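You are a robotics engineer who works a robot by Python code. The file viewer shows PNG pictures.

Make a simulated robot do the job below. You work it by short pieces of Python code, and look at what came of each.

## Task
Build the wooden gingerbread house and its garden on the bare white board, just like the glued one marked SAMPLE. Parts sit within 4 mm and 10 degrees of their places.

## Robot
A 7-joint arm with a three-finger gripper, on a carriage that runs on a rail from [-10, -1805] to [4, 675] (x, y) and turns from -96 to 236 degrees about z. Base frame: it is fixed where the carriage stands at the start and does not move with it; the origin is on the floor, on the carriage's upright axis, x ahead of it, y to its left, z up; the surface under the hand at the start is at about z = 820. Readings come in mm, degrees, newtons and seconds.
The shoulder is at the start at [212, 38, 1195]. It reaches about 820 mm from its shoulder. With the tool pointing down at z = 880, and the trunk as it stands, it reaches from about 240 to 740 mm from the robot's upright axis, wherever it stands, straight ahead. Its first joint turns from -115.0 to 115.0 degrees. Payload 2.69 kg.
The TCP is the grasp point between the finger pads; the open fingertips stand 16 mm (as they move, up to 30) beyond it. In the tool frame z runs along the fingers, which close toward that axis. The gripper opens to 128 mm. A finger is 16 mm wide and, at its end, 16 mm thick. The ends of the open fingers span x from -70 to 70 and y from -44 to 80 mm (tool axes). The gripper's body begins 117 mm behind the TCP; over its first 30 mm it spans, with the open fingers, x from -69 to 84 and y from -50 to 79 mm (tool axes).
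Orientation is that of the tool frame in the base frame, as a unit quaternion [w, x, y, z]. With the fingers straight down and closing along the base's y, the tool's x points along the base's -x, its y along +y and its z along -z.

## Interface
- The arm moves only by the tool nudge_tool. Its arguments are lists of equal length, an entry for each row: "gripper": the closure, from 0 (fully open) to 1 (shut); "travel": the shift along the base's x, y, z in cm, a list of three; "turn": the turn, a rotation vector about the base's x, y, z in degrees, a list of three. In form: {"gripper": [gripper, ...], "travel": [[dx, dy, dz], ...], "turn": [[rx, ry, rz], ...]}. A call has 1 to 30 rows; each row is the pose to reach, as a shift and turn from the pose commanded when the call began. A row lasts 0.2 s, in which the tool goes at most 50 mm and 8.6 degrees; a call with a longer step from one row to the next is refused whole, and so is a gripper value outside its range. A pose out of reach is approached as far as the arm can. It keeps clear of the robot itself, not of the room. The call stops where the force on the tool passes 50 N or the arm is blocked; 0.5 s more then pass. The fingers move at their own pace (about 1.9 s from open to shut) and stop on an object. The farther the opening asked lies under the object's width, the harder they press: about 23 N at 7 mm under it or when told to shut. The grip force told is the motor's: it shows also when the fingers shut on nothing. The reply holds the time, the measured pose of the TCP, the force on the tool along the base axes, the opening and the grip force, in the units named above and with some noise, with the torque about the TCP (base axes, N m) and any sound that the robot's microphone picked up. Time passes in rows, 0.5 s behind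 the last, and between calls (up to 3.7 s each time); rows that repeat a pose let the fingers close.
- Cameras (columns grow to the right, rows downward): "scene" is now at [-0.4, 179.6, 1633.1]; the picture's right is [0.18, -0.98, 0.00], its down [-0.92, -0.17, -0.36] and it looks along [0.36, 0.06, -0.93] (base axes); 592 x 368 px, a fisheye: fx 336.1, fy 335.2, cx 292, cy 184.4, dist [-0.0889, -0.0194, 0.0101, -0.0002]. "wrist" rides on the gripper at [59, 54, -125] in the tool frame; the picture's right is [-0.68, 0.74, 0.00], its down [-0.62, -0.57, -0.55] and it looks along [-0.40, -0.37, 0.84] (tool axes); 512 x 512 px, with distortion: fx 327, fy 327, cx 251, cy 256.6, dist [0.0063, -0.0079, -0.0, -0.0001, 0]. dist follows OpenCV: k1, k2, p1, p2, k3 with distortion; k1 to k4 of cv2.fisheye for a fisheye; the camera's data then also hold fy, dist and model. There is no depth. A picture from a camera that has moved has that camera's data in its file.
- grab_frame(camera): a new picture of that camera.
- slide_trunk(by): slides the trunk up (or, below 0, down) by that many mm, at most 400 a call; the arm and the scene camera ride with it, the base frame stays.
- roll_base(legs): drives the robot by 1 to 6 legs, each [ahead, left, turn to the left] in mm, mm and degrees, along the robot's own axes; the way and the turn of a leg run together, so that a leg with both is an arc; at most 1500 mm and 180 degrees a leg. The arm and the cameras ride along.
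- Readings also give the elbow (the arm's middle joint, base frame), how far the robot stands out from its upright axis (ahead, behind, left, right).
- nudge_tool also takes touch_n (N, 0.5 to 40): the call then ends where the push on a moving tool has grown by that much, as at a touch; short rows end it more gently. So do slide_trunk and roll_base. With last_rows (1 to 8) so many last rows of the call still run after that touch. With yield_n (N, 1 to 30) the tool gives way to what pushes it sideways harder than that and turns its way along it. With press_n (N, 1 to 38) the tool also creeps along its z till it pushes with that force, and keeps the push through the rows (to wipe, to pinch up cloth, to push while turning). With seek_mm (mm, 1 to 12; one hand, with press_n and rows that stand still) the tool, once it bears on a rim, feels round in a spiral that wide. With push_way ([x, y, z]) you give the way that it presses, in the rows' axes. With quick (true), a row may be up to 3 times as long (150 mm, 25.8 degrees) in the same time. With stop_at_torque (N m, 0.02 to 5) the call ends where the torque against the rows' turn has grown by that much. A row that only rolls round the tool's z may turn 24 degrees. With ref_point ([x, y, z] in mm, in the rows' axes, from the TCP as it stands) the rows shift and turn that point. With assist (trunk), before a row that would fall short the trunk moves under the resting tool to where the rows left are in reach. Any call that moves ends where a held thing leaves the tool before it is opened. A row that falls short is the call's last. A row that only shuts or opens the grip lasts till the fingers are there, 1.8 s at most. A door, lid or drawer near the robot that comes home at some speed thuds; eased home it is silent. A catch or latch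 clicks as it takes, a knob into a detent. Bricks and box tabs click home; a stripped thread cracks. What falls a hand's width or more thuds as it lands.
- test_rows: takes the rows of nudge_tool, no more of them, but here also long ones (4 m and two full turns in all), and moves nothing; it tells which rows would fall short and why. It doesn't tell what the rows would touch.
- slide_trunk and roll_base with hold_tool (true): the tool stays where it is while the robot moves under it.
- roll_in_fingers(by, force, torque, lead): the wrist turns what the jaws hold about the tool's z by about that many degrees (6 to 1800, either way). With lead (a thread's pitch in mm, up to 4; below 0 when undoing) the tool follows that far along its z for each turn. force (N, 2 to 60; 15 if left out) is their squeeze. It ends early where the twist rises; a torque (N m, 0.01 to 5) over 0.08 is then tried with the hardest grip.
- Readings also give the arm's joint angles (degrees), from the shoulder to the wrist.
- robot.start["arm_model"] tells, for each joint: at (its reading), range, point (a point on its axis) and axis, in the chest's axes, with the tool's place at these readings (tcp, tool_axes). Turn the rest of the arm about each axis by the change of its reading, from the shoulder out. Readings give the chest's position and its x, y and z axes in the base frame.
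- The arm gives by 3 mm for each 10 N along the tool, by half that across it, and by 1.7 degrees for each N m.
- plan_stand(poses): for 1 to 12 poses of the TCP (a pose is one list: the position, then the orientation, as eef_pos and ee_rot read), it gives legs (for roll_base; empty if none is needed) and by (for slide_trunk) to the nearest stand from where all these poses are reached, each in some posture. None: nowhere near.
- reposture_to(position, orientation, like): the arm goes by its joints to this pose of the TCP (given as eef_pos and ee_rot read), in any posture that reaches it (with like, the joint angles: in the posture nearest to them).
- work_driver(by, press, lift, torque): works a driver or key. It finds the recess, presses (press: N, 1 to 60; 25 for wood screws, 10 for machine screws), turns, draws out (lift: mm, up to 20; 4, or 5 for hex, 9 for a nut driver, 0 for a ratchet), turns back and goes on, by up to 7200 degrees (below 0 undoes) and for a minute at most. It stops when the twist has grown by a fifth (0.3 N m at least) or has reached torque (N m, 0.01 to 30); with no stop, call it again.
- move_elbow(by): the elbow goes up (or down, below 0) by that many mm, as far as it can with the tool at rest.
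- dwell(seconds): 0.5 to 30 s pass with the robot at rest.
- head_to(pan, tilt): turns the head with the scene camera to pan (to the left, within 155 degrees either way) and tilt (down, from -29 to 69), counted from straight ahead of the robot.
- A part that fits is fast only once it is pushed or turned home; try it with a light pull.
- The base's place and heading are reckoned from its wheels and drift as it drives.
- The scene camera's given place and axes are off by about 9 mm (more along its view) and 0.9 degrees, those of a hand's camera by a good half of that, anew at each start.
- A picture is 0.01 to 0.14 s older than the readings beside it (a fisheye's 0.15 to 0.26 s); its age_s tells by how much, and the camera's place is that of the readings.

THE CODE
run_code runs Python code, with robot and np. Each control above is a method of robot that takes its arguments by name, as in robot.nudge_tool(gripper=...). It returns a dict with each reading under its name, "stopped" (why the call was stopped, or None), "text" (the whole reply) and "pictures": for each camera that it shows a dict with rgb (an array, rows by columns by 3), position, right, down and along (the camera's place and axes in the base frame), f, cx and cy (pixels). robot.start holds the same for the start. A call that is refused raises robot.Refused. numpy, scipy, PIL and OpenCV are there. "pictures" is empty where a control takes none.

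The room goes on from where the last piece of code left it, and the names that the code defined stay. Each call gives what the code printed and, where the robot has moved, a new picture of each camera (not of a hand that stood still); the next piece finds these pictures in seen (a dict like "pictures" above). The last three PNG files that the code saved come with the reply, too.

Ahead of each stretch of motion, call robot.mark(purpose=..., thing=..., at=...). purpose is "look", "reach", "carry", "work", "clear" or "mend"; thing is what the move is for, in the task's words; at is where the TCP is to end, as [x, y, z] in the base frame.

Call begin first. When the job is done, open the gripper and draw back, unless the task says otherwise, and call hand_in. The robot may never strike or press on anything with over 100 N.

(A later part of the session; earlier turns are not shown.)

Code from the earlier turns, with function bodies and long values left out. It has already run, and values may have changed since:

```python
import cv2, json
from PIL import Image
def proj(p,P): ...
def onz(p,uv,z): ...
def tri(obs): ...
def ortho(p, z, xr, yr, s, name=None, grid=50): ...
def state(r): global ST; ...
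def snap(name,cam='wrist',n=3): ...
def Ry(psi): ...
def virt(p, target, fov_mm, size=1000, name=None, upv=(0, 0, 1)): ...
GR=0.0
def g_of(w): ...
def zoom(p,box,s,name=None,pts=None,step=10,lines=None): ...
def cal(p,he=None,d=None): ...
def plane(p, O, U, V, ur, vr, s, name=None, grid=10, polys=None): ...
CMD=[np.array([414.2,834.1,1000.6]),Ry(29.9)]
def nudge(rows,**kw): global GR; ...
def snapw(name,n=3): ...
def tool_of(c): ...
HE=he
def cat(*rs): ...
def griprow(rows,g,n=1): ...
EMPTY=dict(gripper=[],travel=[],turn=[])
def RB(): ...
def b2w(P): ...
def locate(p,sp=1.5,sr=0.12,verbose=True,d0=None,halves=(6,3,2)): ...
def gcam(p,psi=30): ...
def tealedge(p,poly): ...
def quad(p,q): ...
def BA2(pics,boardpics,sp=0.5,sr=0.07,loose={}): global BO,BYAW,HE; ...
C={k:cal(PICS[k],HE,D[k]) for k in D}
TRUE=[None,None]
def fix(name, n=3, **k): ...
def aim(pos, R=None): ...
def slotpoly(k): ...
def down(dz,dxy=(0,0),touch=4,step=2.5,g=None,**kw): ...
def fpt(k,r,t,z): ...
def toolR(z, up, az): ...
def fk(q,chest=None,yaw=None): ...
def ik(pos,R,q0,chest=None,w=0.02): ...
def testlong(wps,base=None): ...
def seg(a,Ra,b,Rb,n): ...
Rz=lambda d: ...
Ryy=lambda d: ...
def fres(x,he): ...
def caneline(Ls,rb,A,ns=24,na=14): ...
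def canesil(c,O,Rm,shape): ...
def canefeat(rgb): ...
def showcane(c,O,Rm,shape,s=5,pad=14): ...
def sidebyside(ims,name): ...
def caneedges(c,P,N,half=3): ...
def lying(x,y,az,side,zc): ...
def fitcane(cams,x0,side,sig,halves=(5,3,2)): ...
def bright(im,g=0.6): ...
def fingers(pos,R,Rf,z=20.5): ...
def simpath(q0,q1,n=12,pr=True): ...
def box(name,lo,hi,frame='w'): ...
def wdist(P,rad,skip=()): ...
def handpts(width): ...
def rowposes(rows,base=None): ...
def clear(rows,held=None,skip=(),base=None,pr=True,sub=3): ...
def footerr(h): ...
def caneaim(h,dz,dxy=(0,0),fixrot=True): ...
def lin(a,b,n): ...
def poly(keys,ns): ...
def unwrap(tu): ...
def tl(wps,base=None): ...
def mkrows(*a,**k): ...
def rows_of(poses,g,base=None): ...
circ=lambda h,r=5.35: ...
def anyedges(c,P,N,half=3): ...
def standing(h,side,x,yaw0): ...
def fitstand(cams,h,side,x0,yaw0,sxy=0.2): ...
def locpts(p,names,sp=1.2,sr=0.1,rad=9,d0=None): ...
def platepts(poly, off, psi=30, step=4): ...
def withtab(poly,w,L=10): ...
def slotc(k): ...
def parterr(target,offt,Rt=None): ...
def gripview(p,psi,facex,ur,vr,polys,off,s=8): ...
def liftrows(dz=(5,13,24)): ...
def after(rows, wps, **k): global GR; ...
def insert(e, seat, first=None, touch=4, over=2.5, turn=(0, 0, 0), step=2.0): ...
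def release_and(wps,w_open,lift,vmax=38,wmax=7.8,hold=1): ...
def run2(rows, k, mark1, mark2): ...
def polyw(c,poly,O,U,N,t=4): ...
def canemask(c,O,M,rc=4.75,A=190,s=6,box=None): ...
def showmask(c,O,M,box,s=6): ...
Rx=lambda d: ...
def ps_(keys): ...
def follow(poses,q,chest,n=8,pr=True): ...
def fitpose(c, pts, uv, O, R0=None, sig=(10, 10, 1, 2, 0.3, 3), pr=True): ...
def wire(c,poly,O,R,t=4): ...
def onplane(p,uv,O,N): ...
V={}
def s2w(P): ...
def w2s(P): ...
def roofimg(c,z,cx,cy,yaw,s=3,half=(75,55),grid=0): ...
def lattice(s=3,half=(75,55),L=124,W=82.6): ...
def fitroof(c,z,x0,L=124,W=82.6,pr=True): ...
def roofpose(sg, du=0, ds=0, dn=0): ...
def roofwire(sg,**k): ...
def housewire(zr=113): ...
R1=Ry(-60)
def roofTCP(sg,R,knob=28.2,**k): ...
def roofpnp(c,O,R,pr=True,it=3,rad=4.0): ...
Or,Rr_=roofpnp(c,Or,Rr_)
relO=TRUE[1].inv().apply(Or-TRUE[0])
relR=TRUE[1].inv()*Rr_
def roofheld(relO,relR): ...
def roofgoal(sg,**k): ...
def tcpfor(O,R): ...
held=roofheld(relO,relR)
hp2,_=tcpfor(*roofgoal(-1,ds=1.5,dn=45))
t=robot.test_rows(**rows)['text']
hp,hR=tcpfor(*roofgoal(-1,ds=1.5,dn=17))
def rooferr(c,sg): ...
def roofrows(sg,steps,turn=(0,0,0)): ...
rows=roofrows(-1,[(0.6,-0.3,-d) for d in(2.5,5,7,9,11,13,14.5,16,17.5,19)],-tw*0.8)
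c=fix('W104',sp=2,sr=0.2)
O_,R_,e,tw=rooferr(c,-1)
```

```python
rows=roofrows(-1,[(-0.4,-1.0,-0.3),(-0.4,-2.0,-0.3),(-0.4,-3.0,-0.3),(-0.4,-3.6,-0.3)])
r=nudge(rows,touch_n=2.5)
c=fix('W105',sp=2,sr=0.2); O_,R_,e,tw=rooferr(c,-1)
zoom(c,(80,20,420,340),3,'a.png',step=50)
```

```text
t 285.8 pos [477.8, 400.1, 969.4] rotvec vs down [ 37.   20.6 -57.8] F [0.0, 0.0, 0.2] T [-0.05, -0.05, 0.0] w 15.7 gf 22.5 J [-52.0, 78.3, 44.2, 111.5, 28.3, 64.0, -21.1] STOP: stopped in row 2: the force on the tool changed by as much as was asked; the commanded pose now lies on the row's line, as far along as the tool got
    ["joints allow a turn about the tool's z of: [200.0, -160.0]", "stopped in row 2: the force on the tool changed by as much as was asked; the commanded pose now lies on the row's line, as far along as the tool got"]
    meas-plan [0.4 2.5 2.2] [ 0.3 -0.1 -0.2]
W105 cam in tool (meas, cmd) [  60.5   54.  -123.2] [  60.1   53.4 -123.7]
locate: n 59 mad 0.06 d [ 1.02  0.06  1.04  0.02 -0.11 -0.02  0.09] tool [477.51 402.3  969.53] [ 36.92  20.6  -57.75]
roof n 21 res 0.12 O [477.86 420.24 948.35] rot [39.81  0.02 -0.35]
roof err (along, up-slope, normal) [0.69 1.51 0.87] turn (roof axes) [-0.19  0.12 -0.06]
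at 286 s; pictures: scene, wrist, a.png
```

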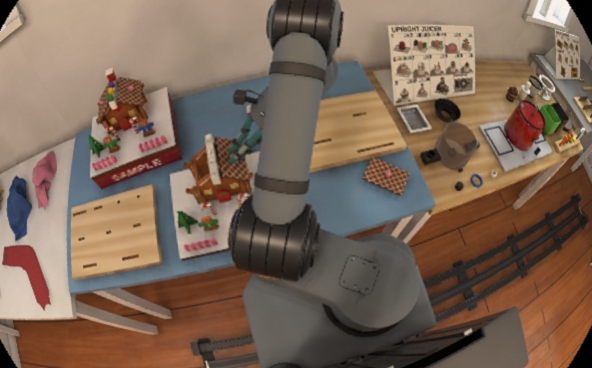

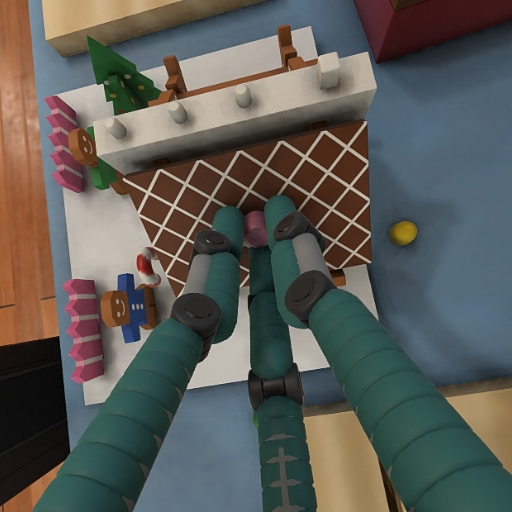

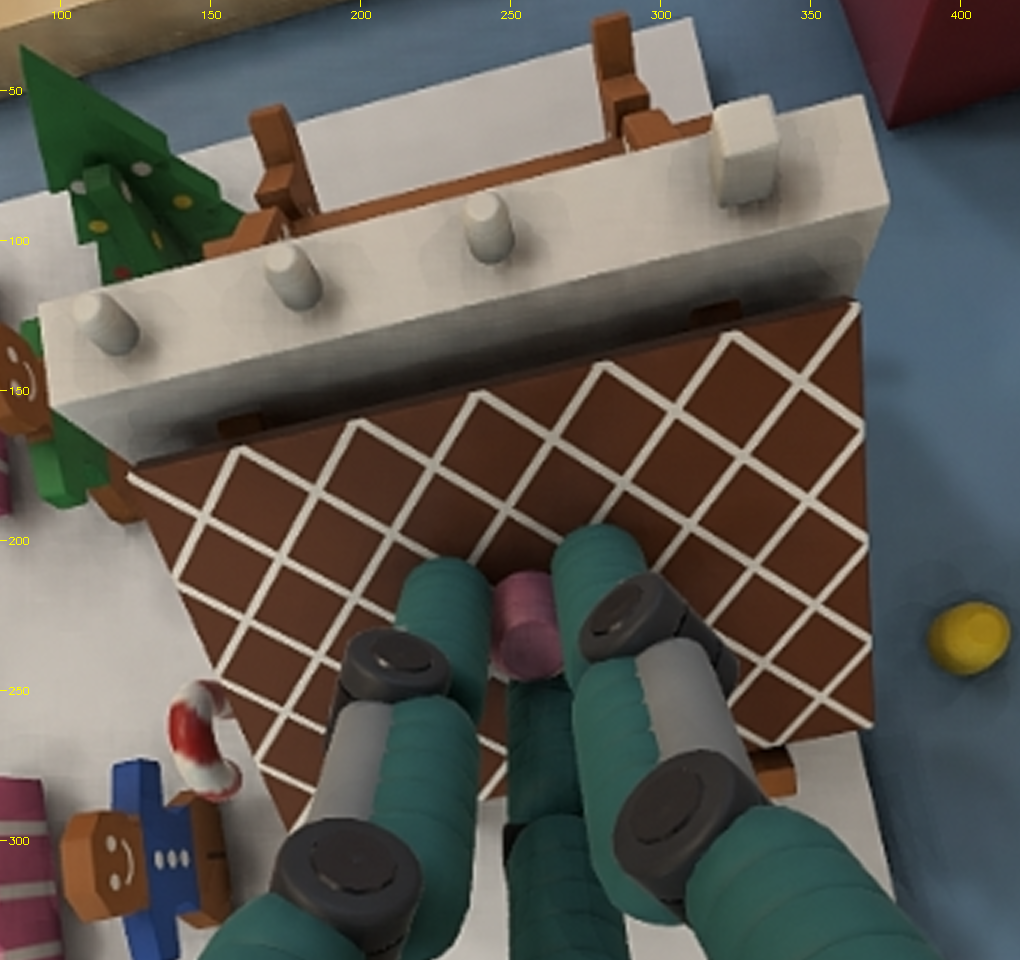

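```python
def roofboxes(sg,nm):
    for i_ in range(8):
        v0=13+i_*8.3; box(nm+str(i_),[-5,min(sg*v0,sg*(v0+8.3)),70],[115,max(sg*v0,sg*(v0+8.3)),min(133.5,75.5+7.8+(75.5-v0)*0.839)],'b')
    box(nm+'k',[47,min(sg*46,sg*66),100],[63,max(sg*46,sg*66),122],'b')
CMD[0]=np.array([477.6,401.9,969.6])
R2=Ry(-13); g2=np.array([379.3,20.2,836.4+28])
rows=cat(griprow(EMPTY,g_of(30),1),dict(roofrows(-1,[(0,0,5),(0,0,16),(0,0,36)]),gripper=[g_of(30)]*3)); k=4
rows=after(rows,[([440,220,985],Rx(17)*Ry(-38),g_of(34)),(g2+[4,25,62],Rx(1)*Ry(-15),g_of(36)),(g2+[0,0,42],R2,g_of(36))],vmax=38,wmax=7.8); rows=griprow(rows,rows['gripper'][-1],1)
cl=clear(rows); t=robot.test_rows(**rows)['text']; print(t); assert t.startswith('every') and min(o[0] for o in cl)>1
roofboxes(-1,'roofR')
r=run2(rows,k,dict(purpose='clear',thing='right roof panel',at=[477.6,379,997]),dict(purpose='reach',thing='left roof panel',at=g2.round(1).tolist()))
p=snapw('W106'); c=cal(p,HE); C['W106']=c; TRUE[0],TRUE[1]=tool_of(c)
Or,Rr_=roofpnp(c,[379.3,20.2,836.4],Rz(47)); print(TRUE[0],TRUE[0]-CMD[0])
s=snap('S8','scene',3); zoom(s,(150,100,330,280),5,'a.png',step=50)
```

```text
clearance [(12.1, 'gBs2', 'finger1'), (13.2, 'gBs2', 'finger1'), 18, 30, 45, 50, 62, 87, 103, 95, 86, 79, 74, 70, 63, 56, 56]
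every row is in reach
t 287.5 pos [476.2, 377.5, 996.7] rotvec vs down [ 37.   20.4 -57.9] F [0.1, -0.4, -0.5] T [0.0, 0.0, 0.01] w 29.5 gf 0.0 J [-48.4, 77.7, 39.7, 111.7, 22.6, 69.0, -20.3] STOP: None
    ["joints allow a turn about the tool's z of: [190.0, -150.0]"]
    meas-plan [-1.3 -1.3 -0.5] [ 0.2 -0.1 -0.3]
t 290.3 pos [379.6, 17.9, 906.3] rotvec vs down [  0.3   0.  -13.2] F [0.0, 0.7, -0.2] T [-0.03, -0.04, 0.0] w 34.9 gf 0.0 J [-32.5, 92.0, 45.5, 106.4, -8.1, 32.8, -55.6] STOP: None
    ["joints allow a turn about the tool's z of: [230.0, -120.0]"]
    meas-plan [ 0.3 -2.3 -0.1] [ 0.3 -0.  -0.2]
W106 cam in tool (meas, cmd) [  60.9   55.7 -126.5] [  59.8   53.  -126.8]
roof n 23 res 0.1 O [378.36  21.11 837.44] rot [ 0.1  -0.21 47.04]
[378.12820549  19.30351544 907.66240868] [-1.17179451 -0.89648456  1.26240868]
at 290 s; pictures: scene, wrist, a.png
```

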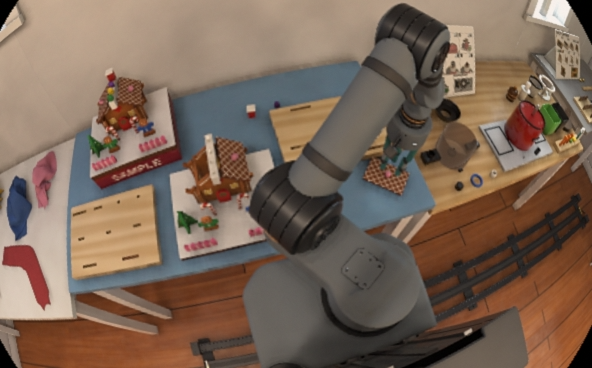

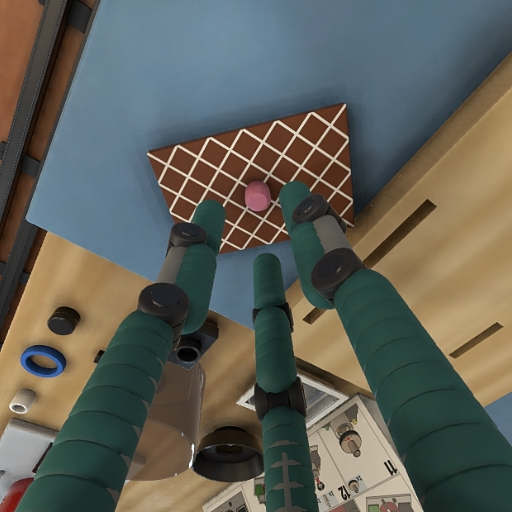

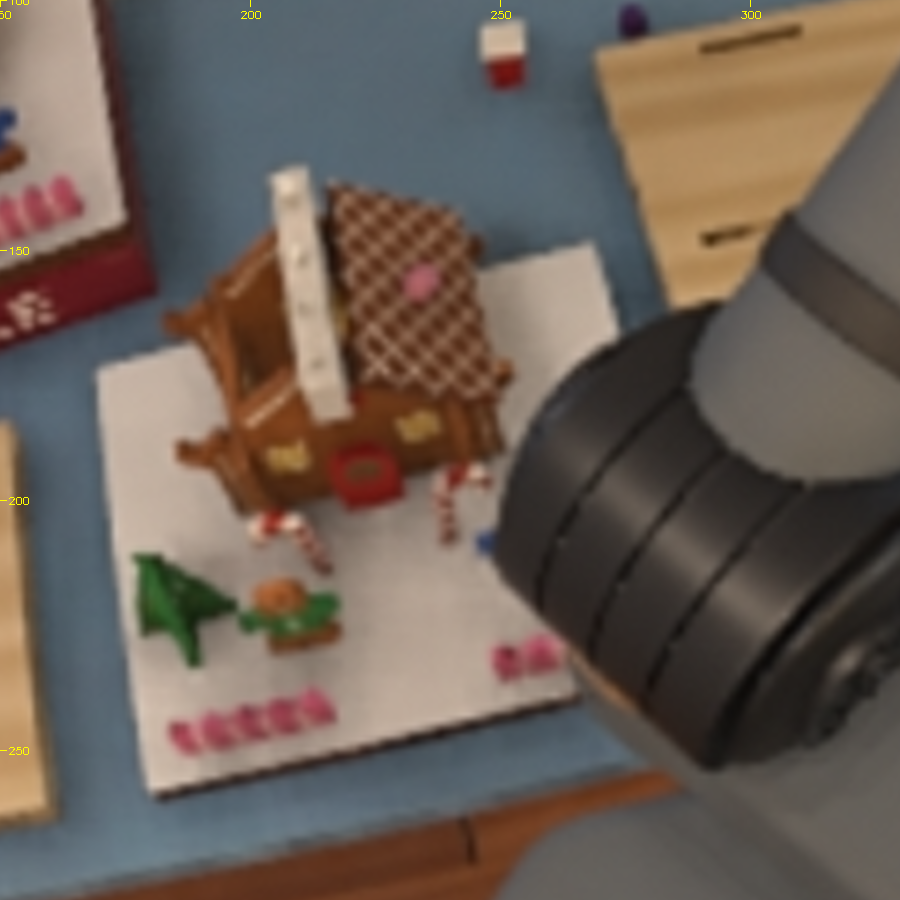

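```python
g2=Or+[0,0,28.0]; pc,Rk=aim(g2,Rr_*Ry(-60)); pc[1]-=0.6; print(pc-CMD[0])
rows=mkrows([(pc+[0,0,25],Rk,g_of(34)),(pc+[0,0,0.5],Rk,g_of(31))],14,7)
rows=griprow(rows,rows['gripper'][-1],1)
robot.mark(purpose='reach',thing='left roof panel',at=g2.round(1).tolist())
r=nudge(rows,touch_n=3)
p=snapw('W107'); c=cal(p,HE); C['W107']=c; TRUE[0],TRUE[1]=tool_of(c)
Or,Rr_=roofpnp(c,Or,Rr_); print('TCP-roof',TRUE[0]-Or,(TRUE[1]*Ry(-60).inv()*Rr_.inv()).as_rotvec(degrees=True))
```

```text
[  0.2359364    1.21104416 -42.21877991]
t 292.4 pos [377.9, 20.8, 865.5] rotvec vs down [  0.2   0.1 -12.7] F [-0.4, -0.3, -0.3] T [-0.04, 0.0, 0.01] w 31.2 gf 0.0 J [-33.0, 92.4, 52.3, 105.4, -6.5, 26.1, -54.0] STOP: None
    ["joints allow a turn about the tool's z of: [220.0, -120.0]"]
    meas-plan [-1.6 -0.6  0.8] [0.3 0.2 0. ]
W107 cam in tool (meas, cmd) [  59.2   55.5 -124.2] [  60.1   54.  -125.6]
roof n 13 res 0.11 O [378.82  20.66 835.92] rot [-0.03 -0.11 47.11]
TCP-roof [-0.98416961  0.9829159  28.61060158] [0.1237155  0.24247419 0.14822667]
at 292 s; pictures: scene, wrist
```

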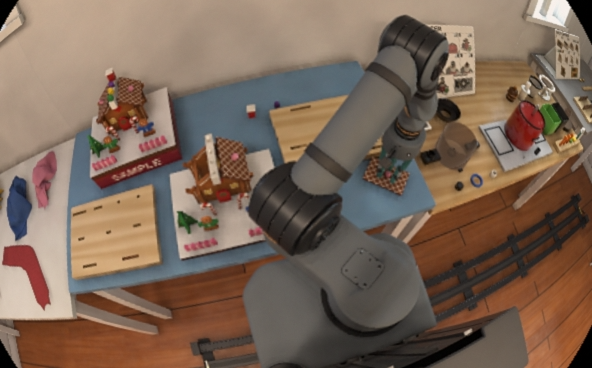

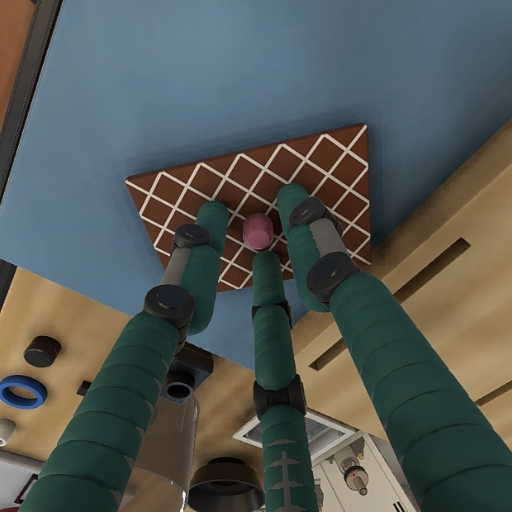

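```python
rows=dict(gripper=[g_of(26)],travel=[[0.06,-0.09,-0.07]],turn=[[0,-0.1,0]])
rows=griprow(rows,1.0,2)
r=nudge(rows)
p=snapw('W108'); c=cal(p,HE); C['W108']=c; TRUE[0],TRUE[1]=tool_of(c)
Or,Rr_=roofpnp(c,Or,Rr_); print('TCP-roof',TRUE[0]-Or,(TRUE[1]*Ry(-60).inv()*Rr_.inv()).as_rotvec(degrees=True))
relO=TRUE[1].inv().apply(Or-TRUE[0]); relR=TRUE[1].inv()*Rr_*Rz(180)
held=roofheld(relO,relR)
hp,hR=tcpfor(*roofgoal(1,ds=2.2,dn=18)); hp2,_=tcpfor(*roofgoal(1,ds=6,dn=55)); print(hp,hp2,(hR*(Rx(-40)*Ry(120)).inv()).as_rotvec(degrees=True))
lift=dict(gripper=[1.]*3,travel=[[-0.05,0,.4],[-0.15,0,1.4],[-0.3,0,3.2]],turn=[[0,0,0]]*3)
rows=after(lift,[([392,90,960],Ry(15),1),([450,350,1075],Rx(-6)*Ry(80),1),([474,500,1075],Rx(-28)*Ry(112),1),(hp2,hR,1),(hp,hR,1)],vmax=34,wmax=7.6)
rows=griprow(rows,1,1); print(len(rows['gripper']))
cl=clear(rows,held); t=robot.test_rows(**rows)['text']; print(t)
o=follow([(str(i),p_) for i,p_ in enumerate(rowposes(rows)[2::4]+[(hp,hR)])],np.array(ST['joint angles'],float),ST['chest position'])
```

```text
t 293.5 pos [378.0, 18.3, 863.7] rotvec vs down [  0.3   0.1 -12.6] F [0.2, -0.1, -0.7] T [0.01, 0.0, -0.01] w 15.4 gf 23.6 J [-32.7, 92.2, 52.6, 105.1, -6.5, 26.2, -54.1] STOP: None
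    ['mean force: [-0.13, 0.07, 0.26]', "joints allow a turn about the tool's z of: [220.0, -120.0]"]
    meas-plan [-2.1 -2.2 -0.3] [0.4 0.3 0.2]
W108 cam in tool (meas, cmd) [  59.9   56.6 -125.4] [  60.8   53.  -125.9]
roof n 21 res 0.11 O [377.36  20.44 836.62] rot [ 0.04 -0.34 47.91]
TCP-roof [ 0.21491513 -0.16750462 27.32976524] [ 0.13203028  0.30514452 -0.65488889]
[477.74630166 544.776109   982.64467993] [ 477.87182157  565.64790425 1013.43091724] [-0.31289336 -0.50349631 -0.77817111]
27
clearance [(1.1, 'table', 'held'), (4.1, 'trayR', 'held'), (7.3, 'trayR', 'held'), 20, 30, 46, 60, 74, 86, 98, 110, 102, 88, 75, 71, 68, 50, 36, 30, 28, 29, 35, 32, 31, 17, (4.9, 'gBe', 'held'), (4.9, 'gBe', 'held')]
every row is in reach
   0 [-33.  92.  47. 107.  -7.  30. -55.] 0.0 elbow [ 310.  137. 1370.]
   1 [-39.  91.  34. 115.  -9.  36. -75.] 0.0 elbow [ 300.  204. 1418.]
   2 [-51.  83.  22. 121. -15.  42. -82.] 0.0 elbow [ 279.  302. 1452.]
   3 [-60.  69.  15. 116. -22.  56. -91.] 0.0 elbow [ 250.  373. 1467.]
   4 [-67.  48.  25. 100. -39.  75. -90.] 0.0 elbow [ 269.  447. 1446.]
   5 [-65.  24.  48.  73. -57. 101. -98.] 0.0 elbow [ 311.  552. 1364.]
   6 [-64.  19.  61.  65. -60. 102. -97.] 0.0 elbow [ 327.  582. 1306.]
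   7 [-64.  19.  61.  65. -60. 102. -97.] 0.0 elbow [ 327.  582. 1306.]
at 294 s; pictures: scene, wrist
```

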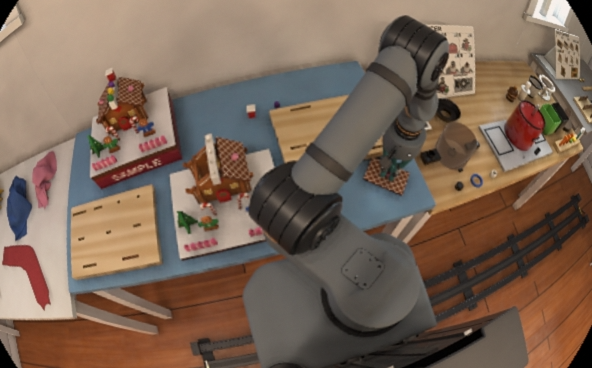

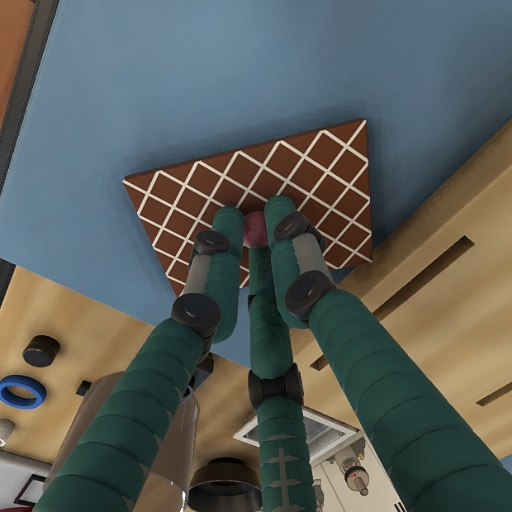

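```python
robot.mark(purpose='carry',thing='left roof panel',at=tcpfor(*roofgoal(1))[0].round(1).tolist())
r=nudge(rows)
c=fix('W109',sp=2,sr=0.2); O_,R_,e,tw=rooferr(c,1); print(TRUE[0]-CMD[0])
zoom(c,(0,0,512,400),2.4,'a.png',lines=[proj(c,b2w(l)) for l in housewire(113.5)+roofwire(-1,ds=1.3,dn=.8)[:1]],step=50)
```

```text
t 299.2 pos [477.8, 544.4, 983.4] rotvec vs down [-24.7  41.6 113.4] F [-0.4, 0.5, 0.0] T [0.03, 0.03, 0.01] w 15.4 gf 22.5 J [-62.3, 17.5, 61.3, 65.2, -59.7, 102.3, -96.2] STOP: None
    ["joints allow a turn about the tool's z of: [320.0, -80.0]"]
    meas-plan [ 0.1 -0.4  0.8] [-0.1 -0.2  0.2]
W109 cam in tool (meas, cmd) [  56.4   53.4 -126.6] [  56.6   54.2 -126.9]
locate: n 49 mad 0.06 d [ 0.54 -2.59  1.06 -0.03 -0.02  0.02  0.03] tool [477.85 544.62 983.59] [-24.61  41.7  113.27]
roof n 21 res 0.11 O [477.95 526.71 962.92] rot [-40.23  -0.02  -0.19]
roof err (along, up-slope, normal) [ 0.15  3.04 18.6 ] turn (roof axes) [-0.23 -0.18  0.08]
[ 0.10428257 -0.15285021  0.94589163]
at 299 s; pictures: scene, wrist, a.png
```

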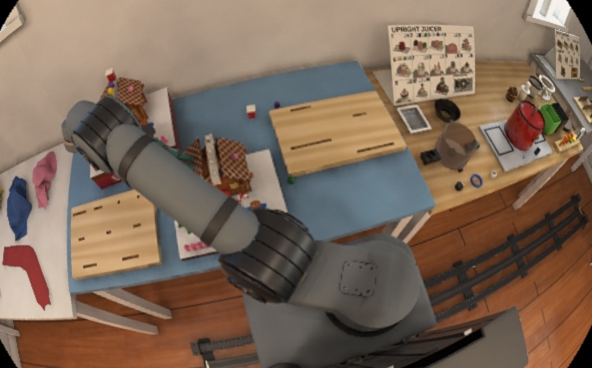

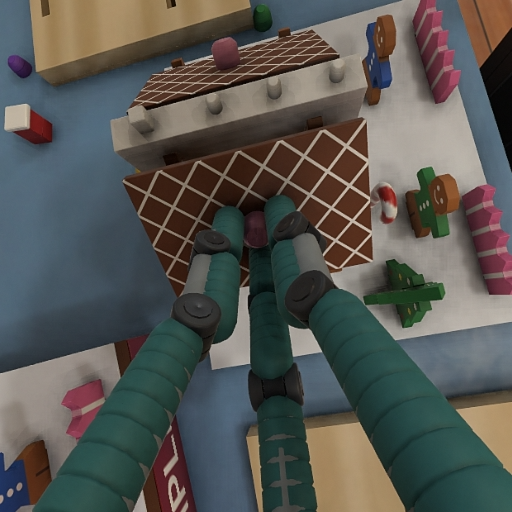

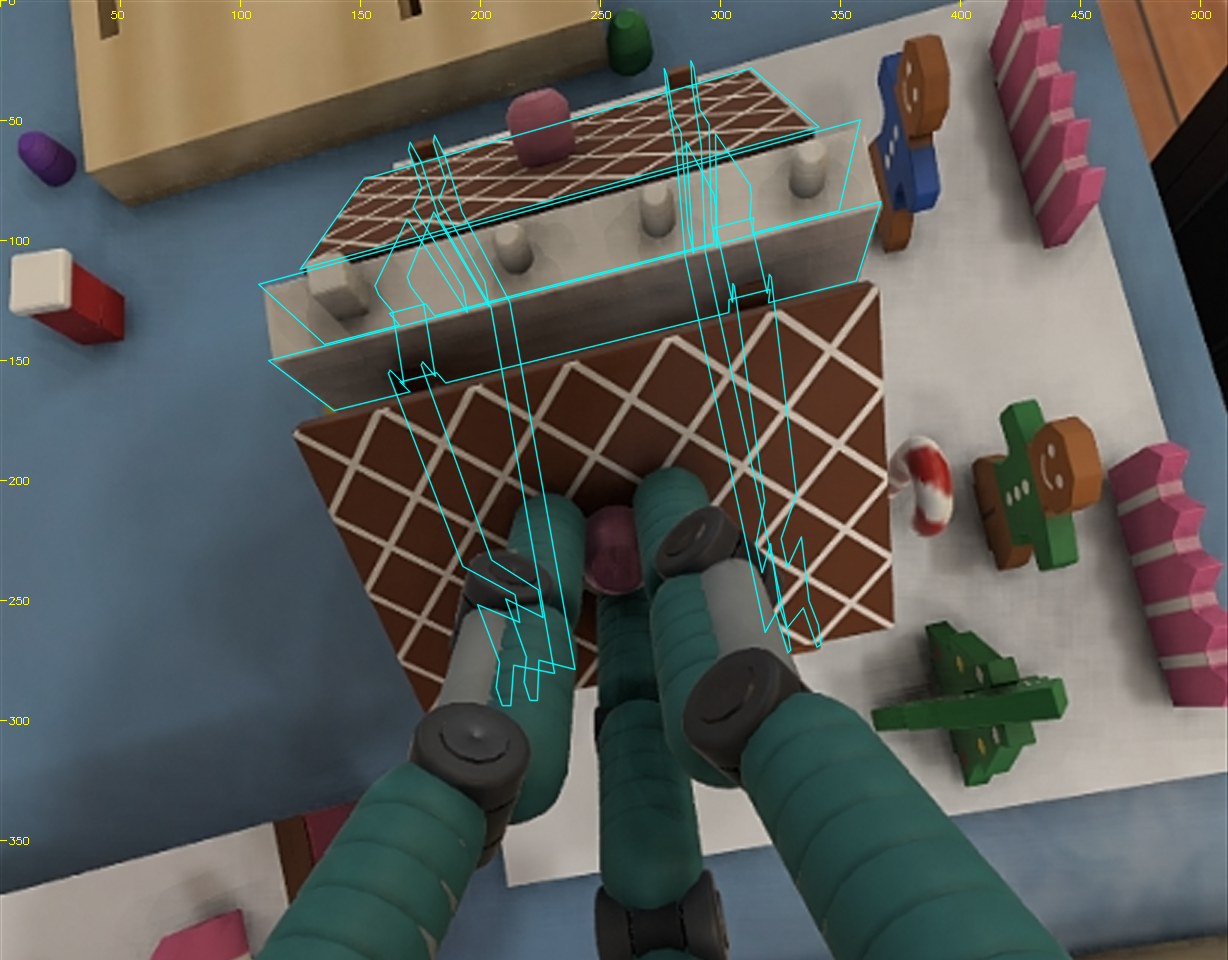

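```python
rows=roofrows(1,[(-0.15,-0.7,-d) for d in(3,6,9,11.5,13.5,15.5,17,18.5,20,21.5)],-tw*0.8)
r=nudge(rows,touch_n=3)
c=fix('W110',sp=2,sr=0.2); O_,R_,e,tw=rooferr(c,1)
```

```text
t 301.4 pos [476.8, 532.8, 969.8] rotvec vs down [-24.6  41.7 113.2] F [-1.0, 0.4, 0.0] T [0.04, -0.01, 0.04] w 16.0 gf 22.7 J [-64.6, 21.5, 61.2, 68.5, -58.7, 97.8, -93.8] STOP: stopped in row 9: the force on the tool changed by as much as was asked; the commanded pose now lies on the row's line, as far along as the tool got
    ["joints allow a turn about the tool's z of: [310.0, -80.0]", "stopped in row 9: the force on the tool changed by as much as was asked; the commanded pose now lies on the row's line, as far along as the tool got"]
    meas-plan [-0.7  1.3  4.1] [-0.4 -0.2  0.2]
W110 cam in tool (meas, cmd) [  59.5   54.6 -127.2] [  58.5   54.8 -127.5]
locate: n 48 mad 0.06 d [-0.29 -1.01 -0.54 -0.01  0.04 -0.04 -0.02] tool [476.58 532.68 971.  ] [-24.58  41.7  113.22]
roof n 21 res 0.11 O [476.62 514.8  950.31] rot [-39.98   0.34  -0.25]
roof err (along, up-slope, normal) [-1.11  4.07  1.29] turn (roof axes) [0.01 0.18 0.14]
at 301 s; pictures: scene, wrist
```

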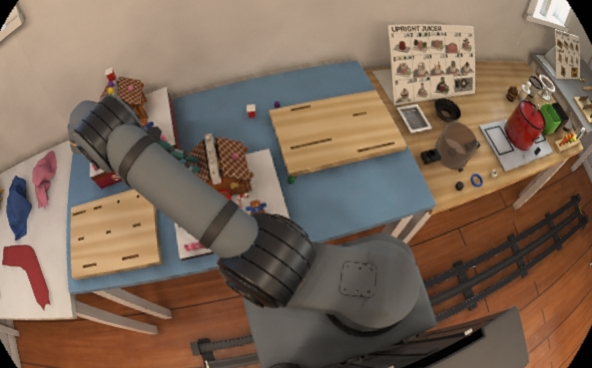

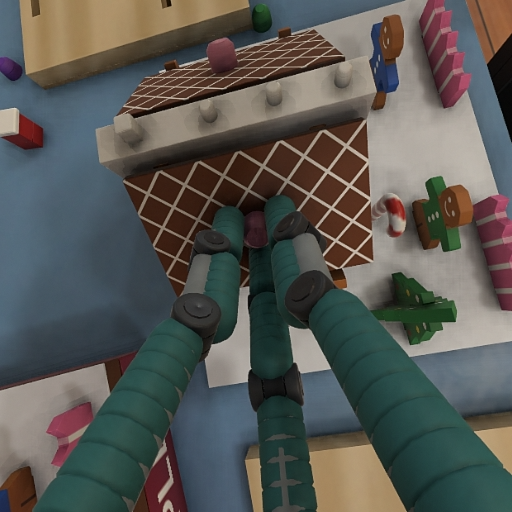

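```python
rows=roofrows(1,[(0.8,-s_,-0.2) for s_ in(1.2,2.2,3.1,4.0,4.8)])
r=nudge(rows,touch_n=2.5)
c=fix('W111',sp=2,sr=0.2); O_,R_,e,tw=rooferr(c,1)
zoom(c,(80,20,420,340),3,'a.png',step=50)
```

```text
t 302.6 pos [477.6, 535.3, 967.6] rotvec vs down [-24.6  41.7 113.2] F [0.2, 0.3, 0.3] T [0.02, 0.01, 0.01] w 16.0 gf 22.5 J [-64.3, 20.8, 62.1, 67.3, -58.8, 98.4, -94.1] STOP: None
    ["joints allow a turn about the tool's z of: [310.0, -80.0]"]
    meas-plan [-0. -1.  1.] [-0.4 -0.2  0.2]
W111 cam in tool (meas, cmd) [  58.3   54.1 -126.9] [  58.6   55.  -127.3]
locate: n 36 mad 0.08 d [ 0.19 -1.26  0.02 -0.11 -0.02 -0.01 -0.  ] tool [477.55 535.74 968.23] [-24.5   41.75 113.26]
roof n 21 res 0.11 O [477.57 517.85 947.54] rot [-39.94   0.41  -0.2 ]
roof err (along, up-slope, normal) [-0.19 -0.06  1.12] turn (roof axes) [0.06 0.23 0.22]
at 303 s; pictures: scene, wrist, a.png
```

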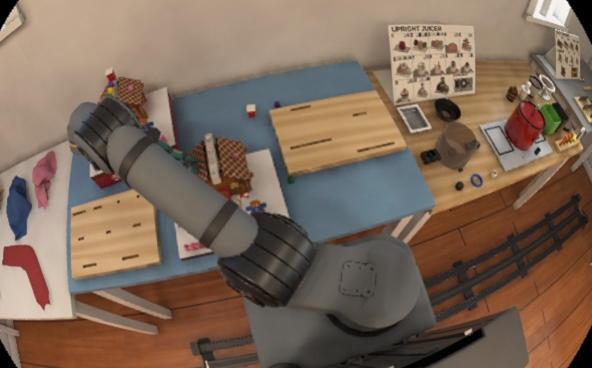

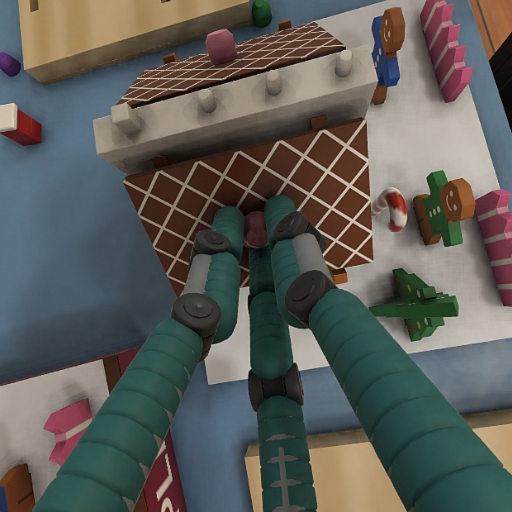

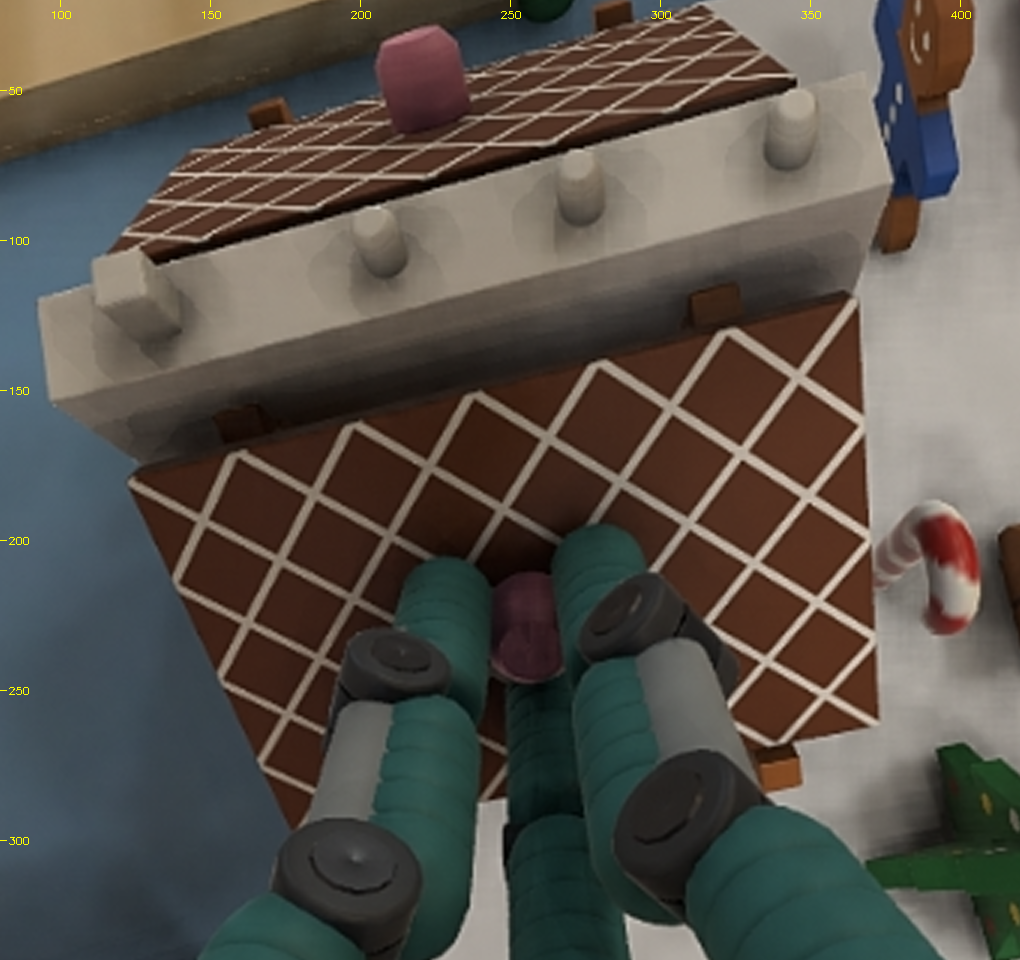

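```python
def tiles(lst,name,fov=60,size=360,ncol=4,g=0.7):
    ims=[]
    for k_,t_ in lst:
        v=virt(C[k_],t_,fov,size); V[(k_,tuple(np.round(t_)))]=v
        im=bright(zoom(v,(0,0,size,size),1,None,step=50),g).copy(); cv2.putText(im,k_,(size-60,size-8),0,0.6,(255,255,255),1); ims.append(im)
    while len(ims)%ncol: ims.append(np.zeros_like(ims[0]))
    Image.fromarray(np.vstack([np.hstack(ims[i:i+ncol]) for i in range(0,len(ims),ncol)])).save(name)
tG=(444.5,285,833);tY=(591,416,833);tP=(724,254,833);tC=(708,338,842)
tiles([(k_,tG) for k_ in('W109','W101','W82','W88')]+[(k_,tY) for k_ in('W74','W94','W104','W18')]+[(k_,tP) for k_ in('W77','W78','W109','W69')],'a.png',45)
tiles([(k_,tC) for k_ in('W69','W92','W97','W109','W1','W0','W98','W29')],'b.png',75)
```

```text
at 303 s; pictures: a.png, b.png
```

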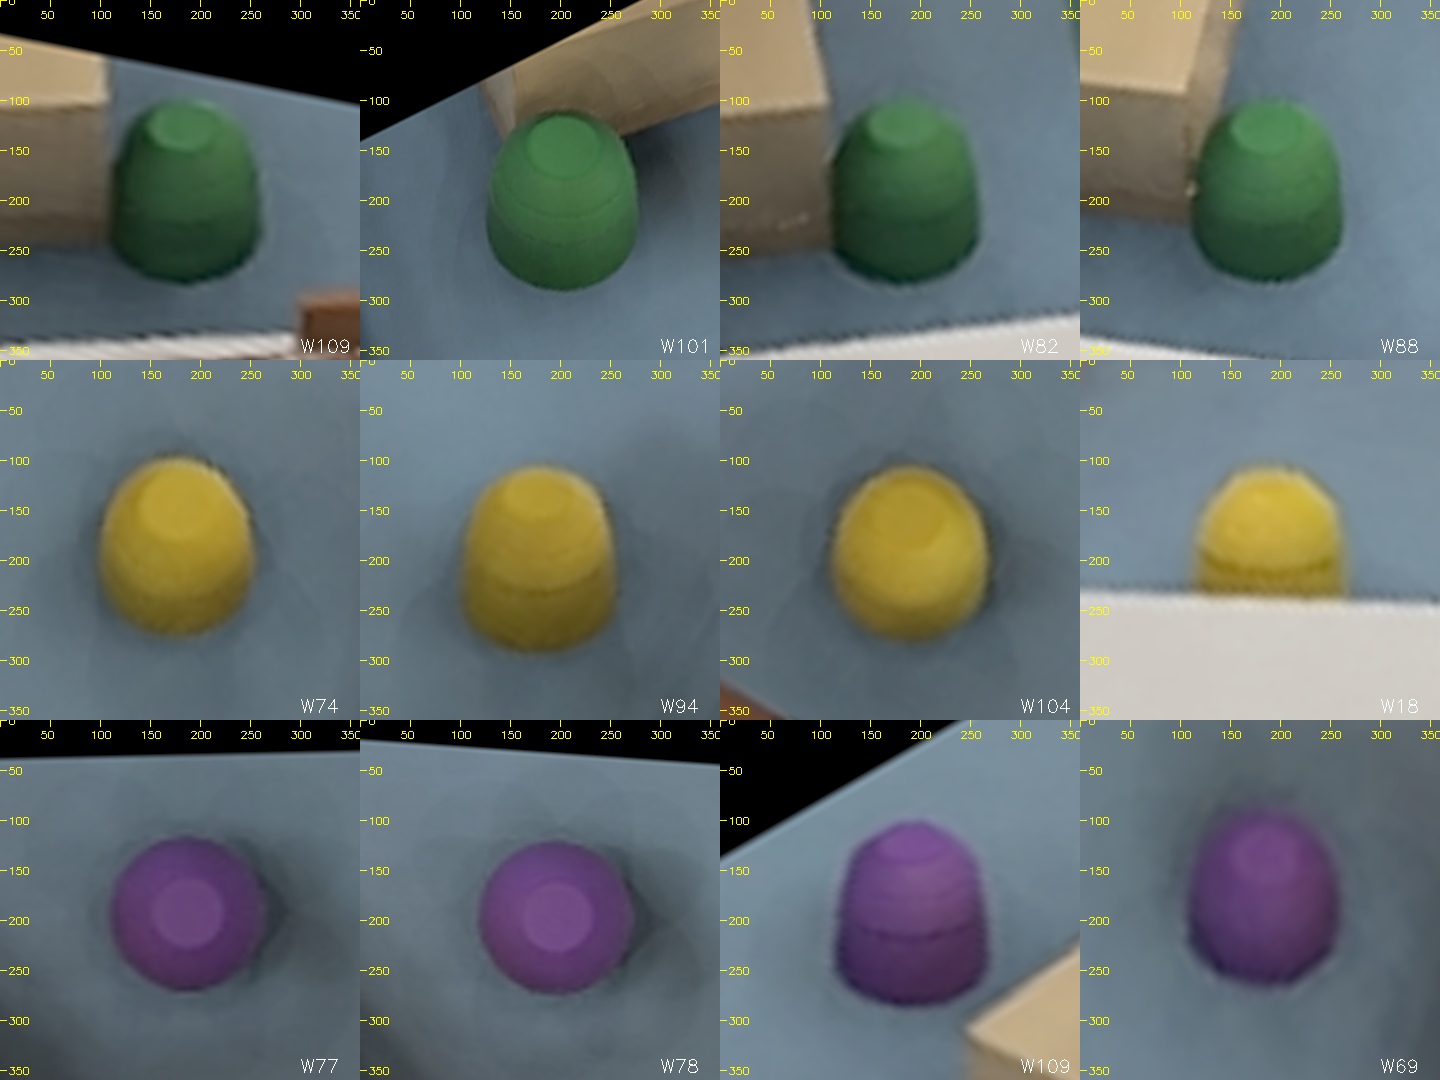

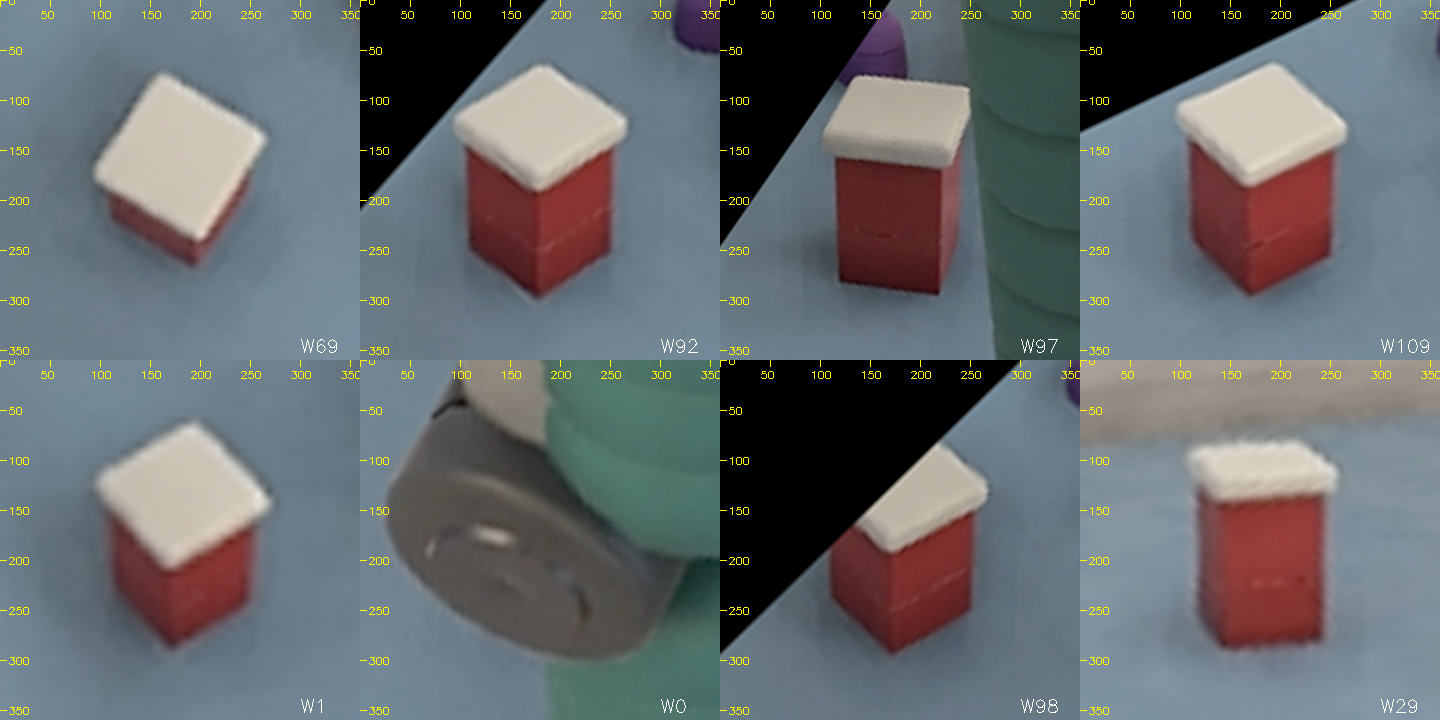

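```python
def T3(t_,obs):
    X_,res=tri([(V[(k_,tuple(np.round(t_)))],np.array(u,float)) for k_,u in obs]); print(X_.round(2),np.round(np.linalg.norm(res,axis=1),1)); return X_
GT=T3(tG,[('W109',(182,125)),('W101',(203,146)),('W82',(183,126)),('W88',(186,130))])
YT=T3(tY,[('W74',(178,142)),('W94',(179,133)),('W104',(189,153))])
PT=T3(tP,[('W77',(187,193)),('W78',(197,196)),('W109',(192,122)),('W69',(186,135))])
cb=T3(tC,[('W69',(194,267)),('W92',(178,298)),('W97',(219,294)),('W109',(171,296)),('W1',(172,289)),('W98',(172,294))])
for zt in(858,860,862):
    q=onz(V[('W69',tuple(np.round(tC)))],np.array([(162,71),(267,139),(202,237),(93,173)],float),zt); q2=onz(V[('W109',tuple(np.round(tC)))],np.array([(195,62),(266,122),(168,168),(96,108)],float),zt)
    print(zt,q.mean(0).round(1),q2.mean(0).round(1),np.linalg.norm(np.diff(np.r_[q,q[:1]],axis=0),axis=1).round(1),np.degrees(np.arctan2(*np.diff(np.r_[q,q[:1]],axis=0)[:,1::-1].T)).round(1))
ims=[ortho(C[k_],848.05,(415,490),(250,330),6,None,grid=10) for k_ in('W101','W88','W84')]; sidebyside(ims,'a.png')
ims=[]
for k_ in('W105','W111'):
    ims.append(plane(C[k_],b2w([55,0,143.0]),RB().apply([1,0,0]),RB().apply([0,1,0]),(-72,72),(-20,20),8,None,polys=[[(-65,-9),(65,-9),(65,9),(-65,9)]]))
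for k_ in('W105','W111'):
    ims.append(plane(C[k_],b2w([55,0,152.0]),RB().apply([1,0,0]),RB().apply([0,1,0]),(-72,72),(-20,20),8,None))
Image.fromarray(np.vstack(ims)).save('b.png')
```

```text
[443.98 282.32 839.84] [1.5 1.2 2.5 2.2]
[591.72 414.92 840.61] [4.9 4.  3.1]
[723.92 251.55 840.77] [6.6 5.  1.6 2.5]
[699.3  349.03 821.68] [1.5 1.8 3.1 1.2 1.4 1.5]
858 [708.1 337.2 858. ] [709.3 336.4 858. ] [25.8 24.4 25.7 25.7] [170.2  81.7  -6.8 -98.1]
860 [707.9 337.8 860. ] [707.5 338.1 860. ] [25.6 24.3 25.6 25.6] [170.2  81.7  -6.8 -98.1]
862 [707.6 338.3 862. ] [705.7 339.8 862. ] [25.5 24.2 25.4 25.5] [170.2  81.7  -6.8 -98.1]
at 303 s; pictures: a.png, b.png
```

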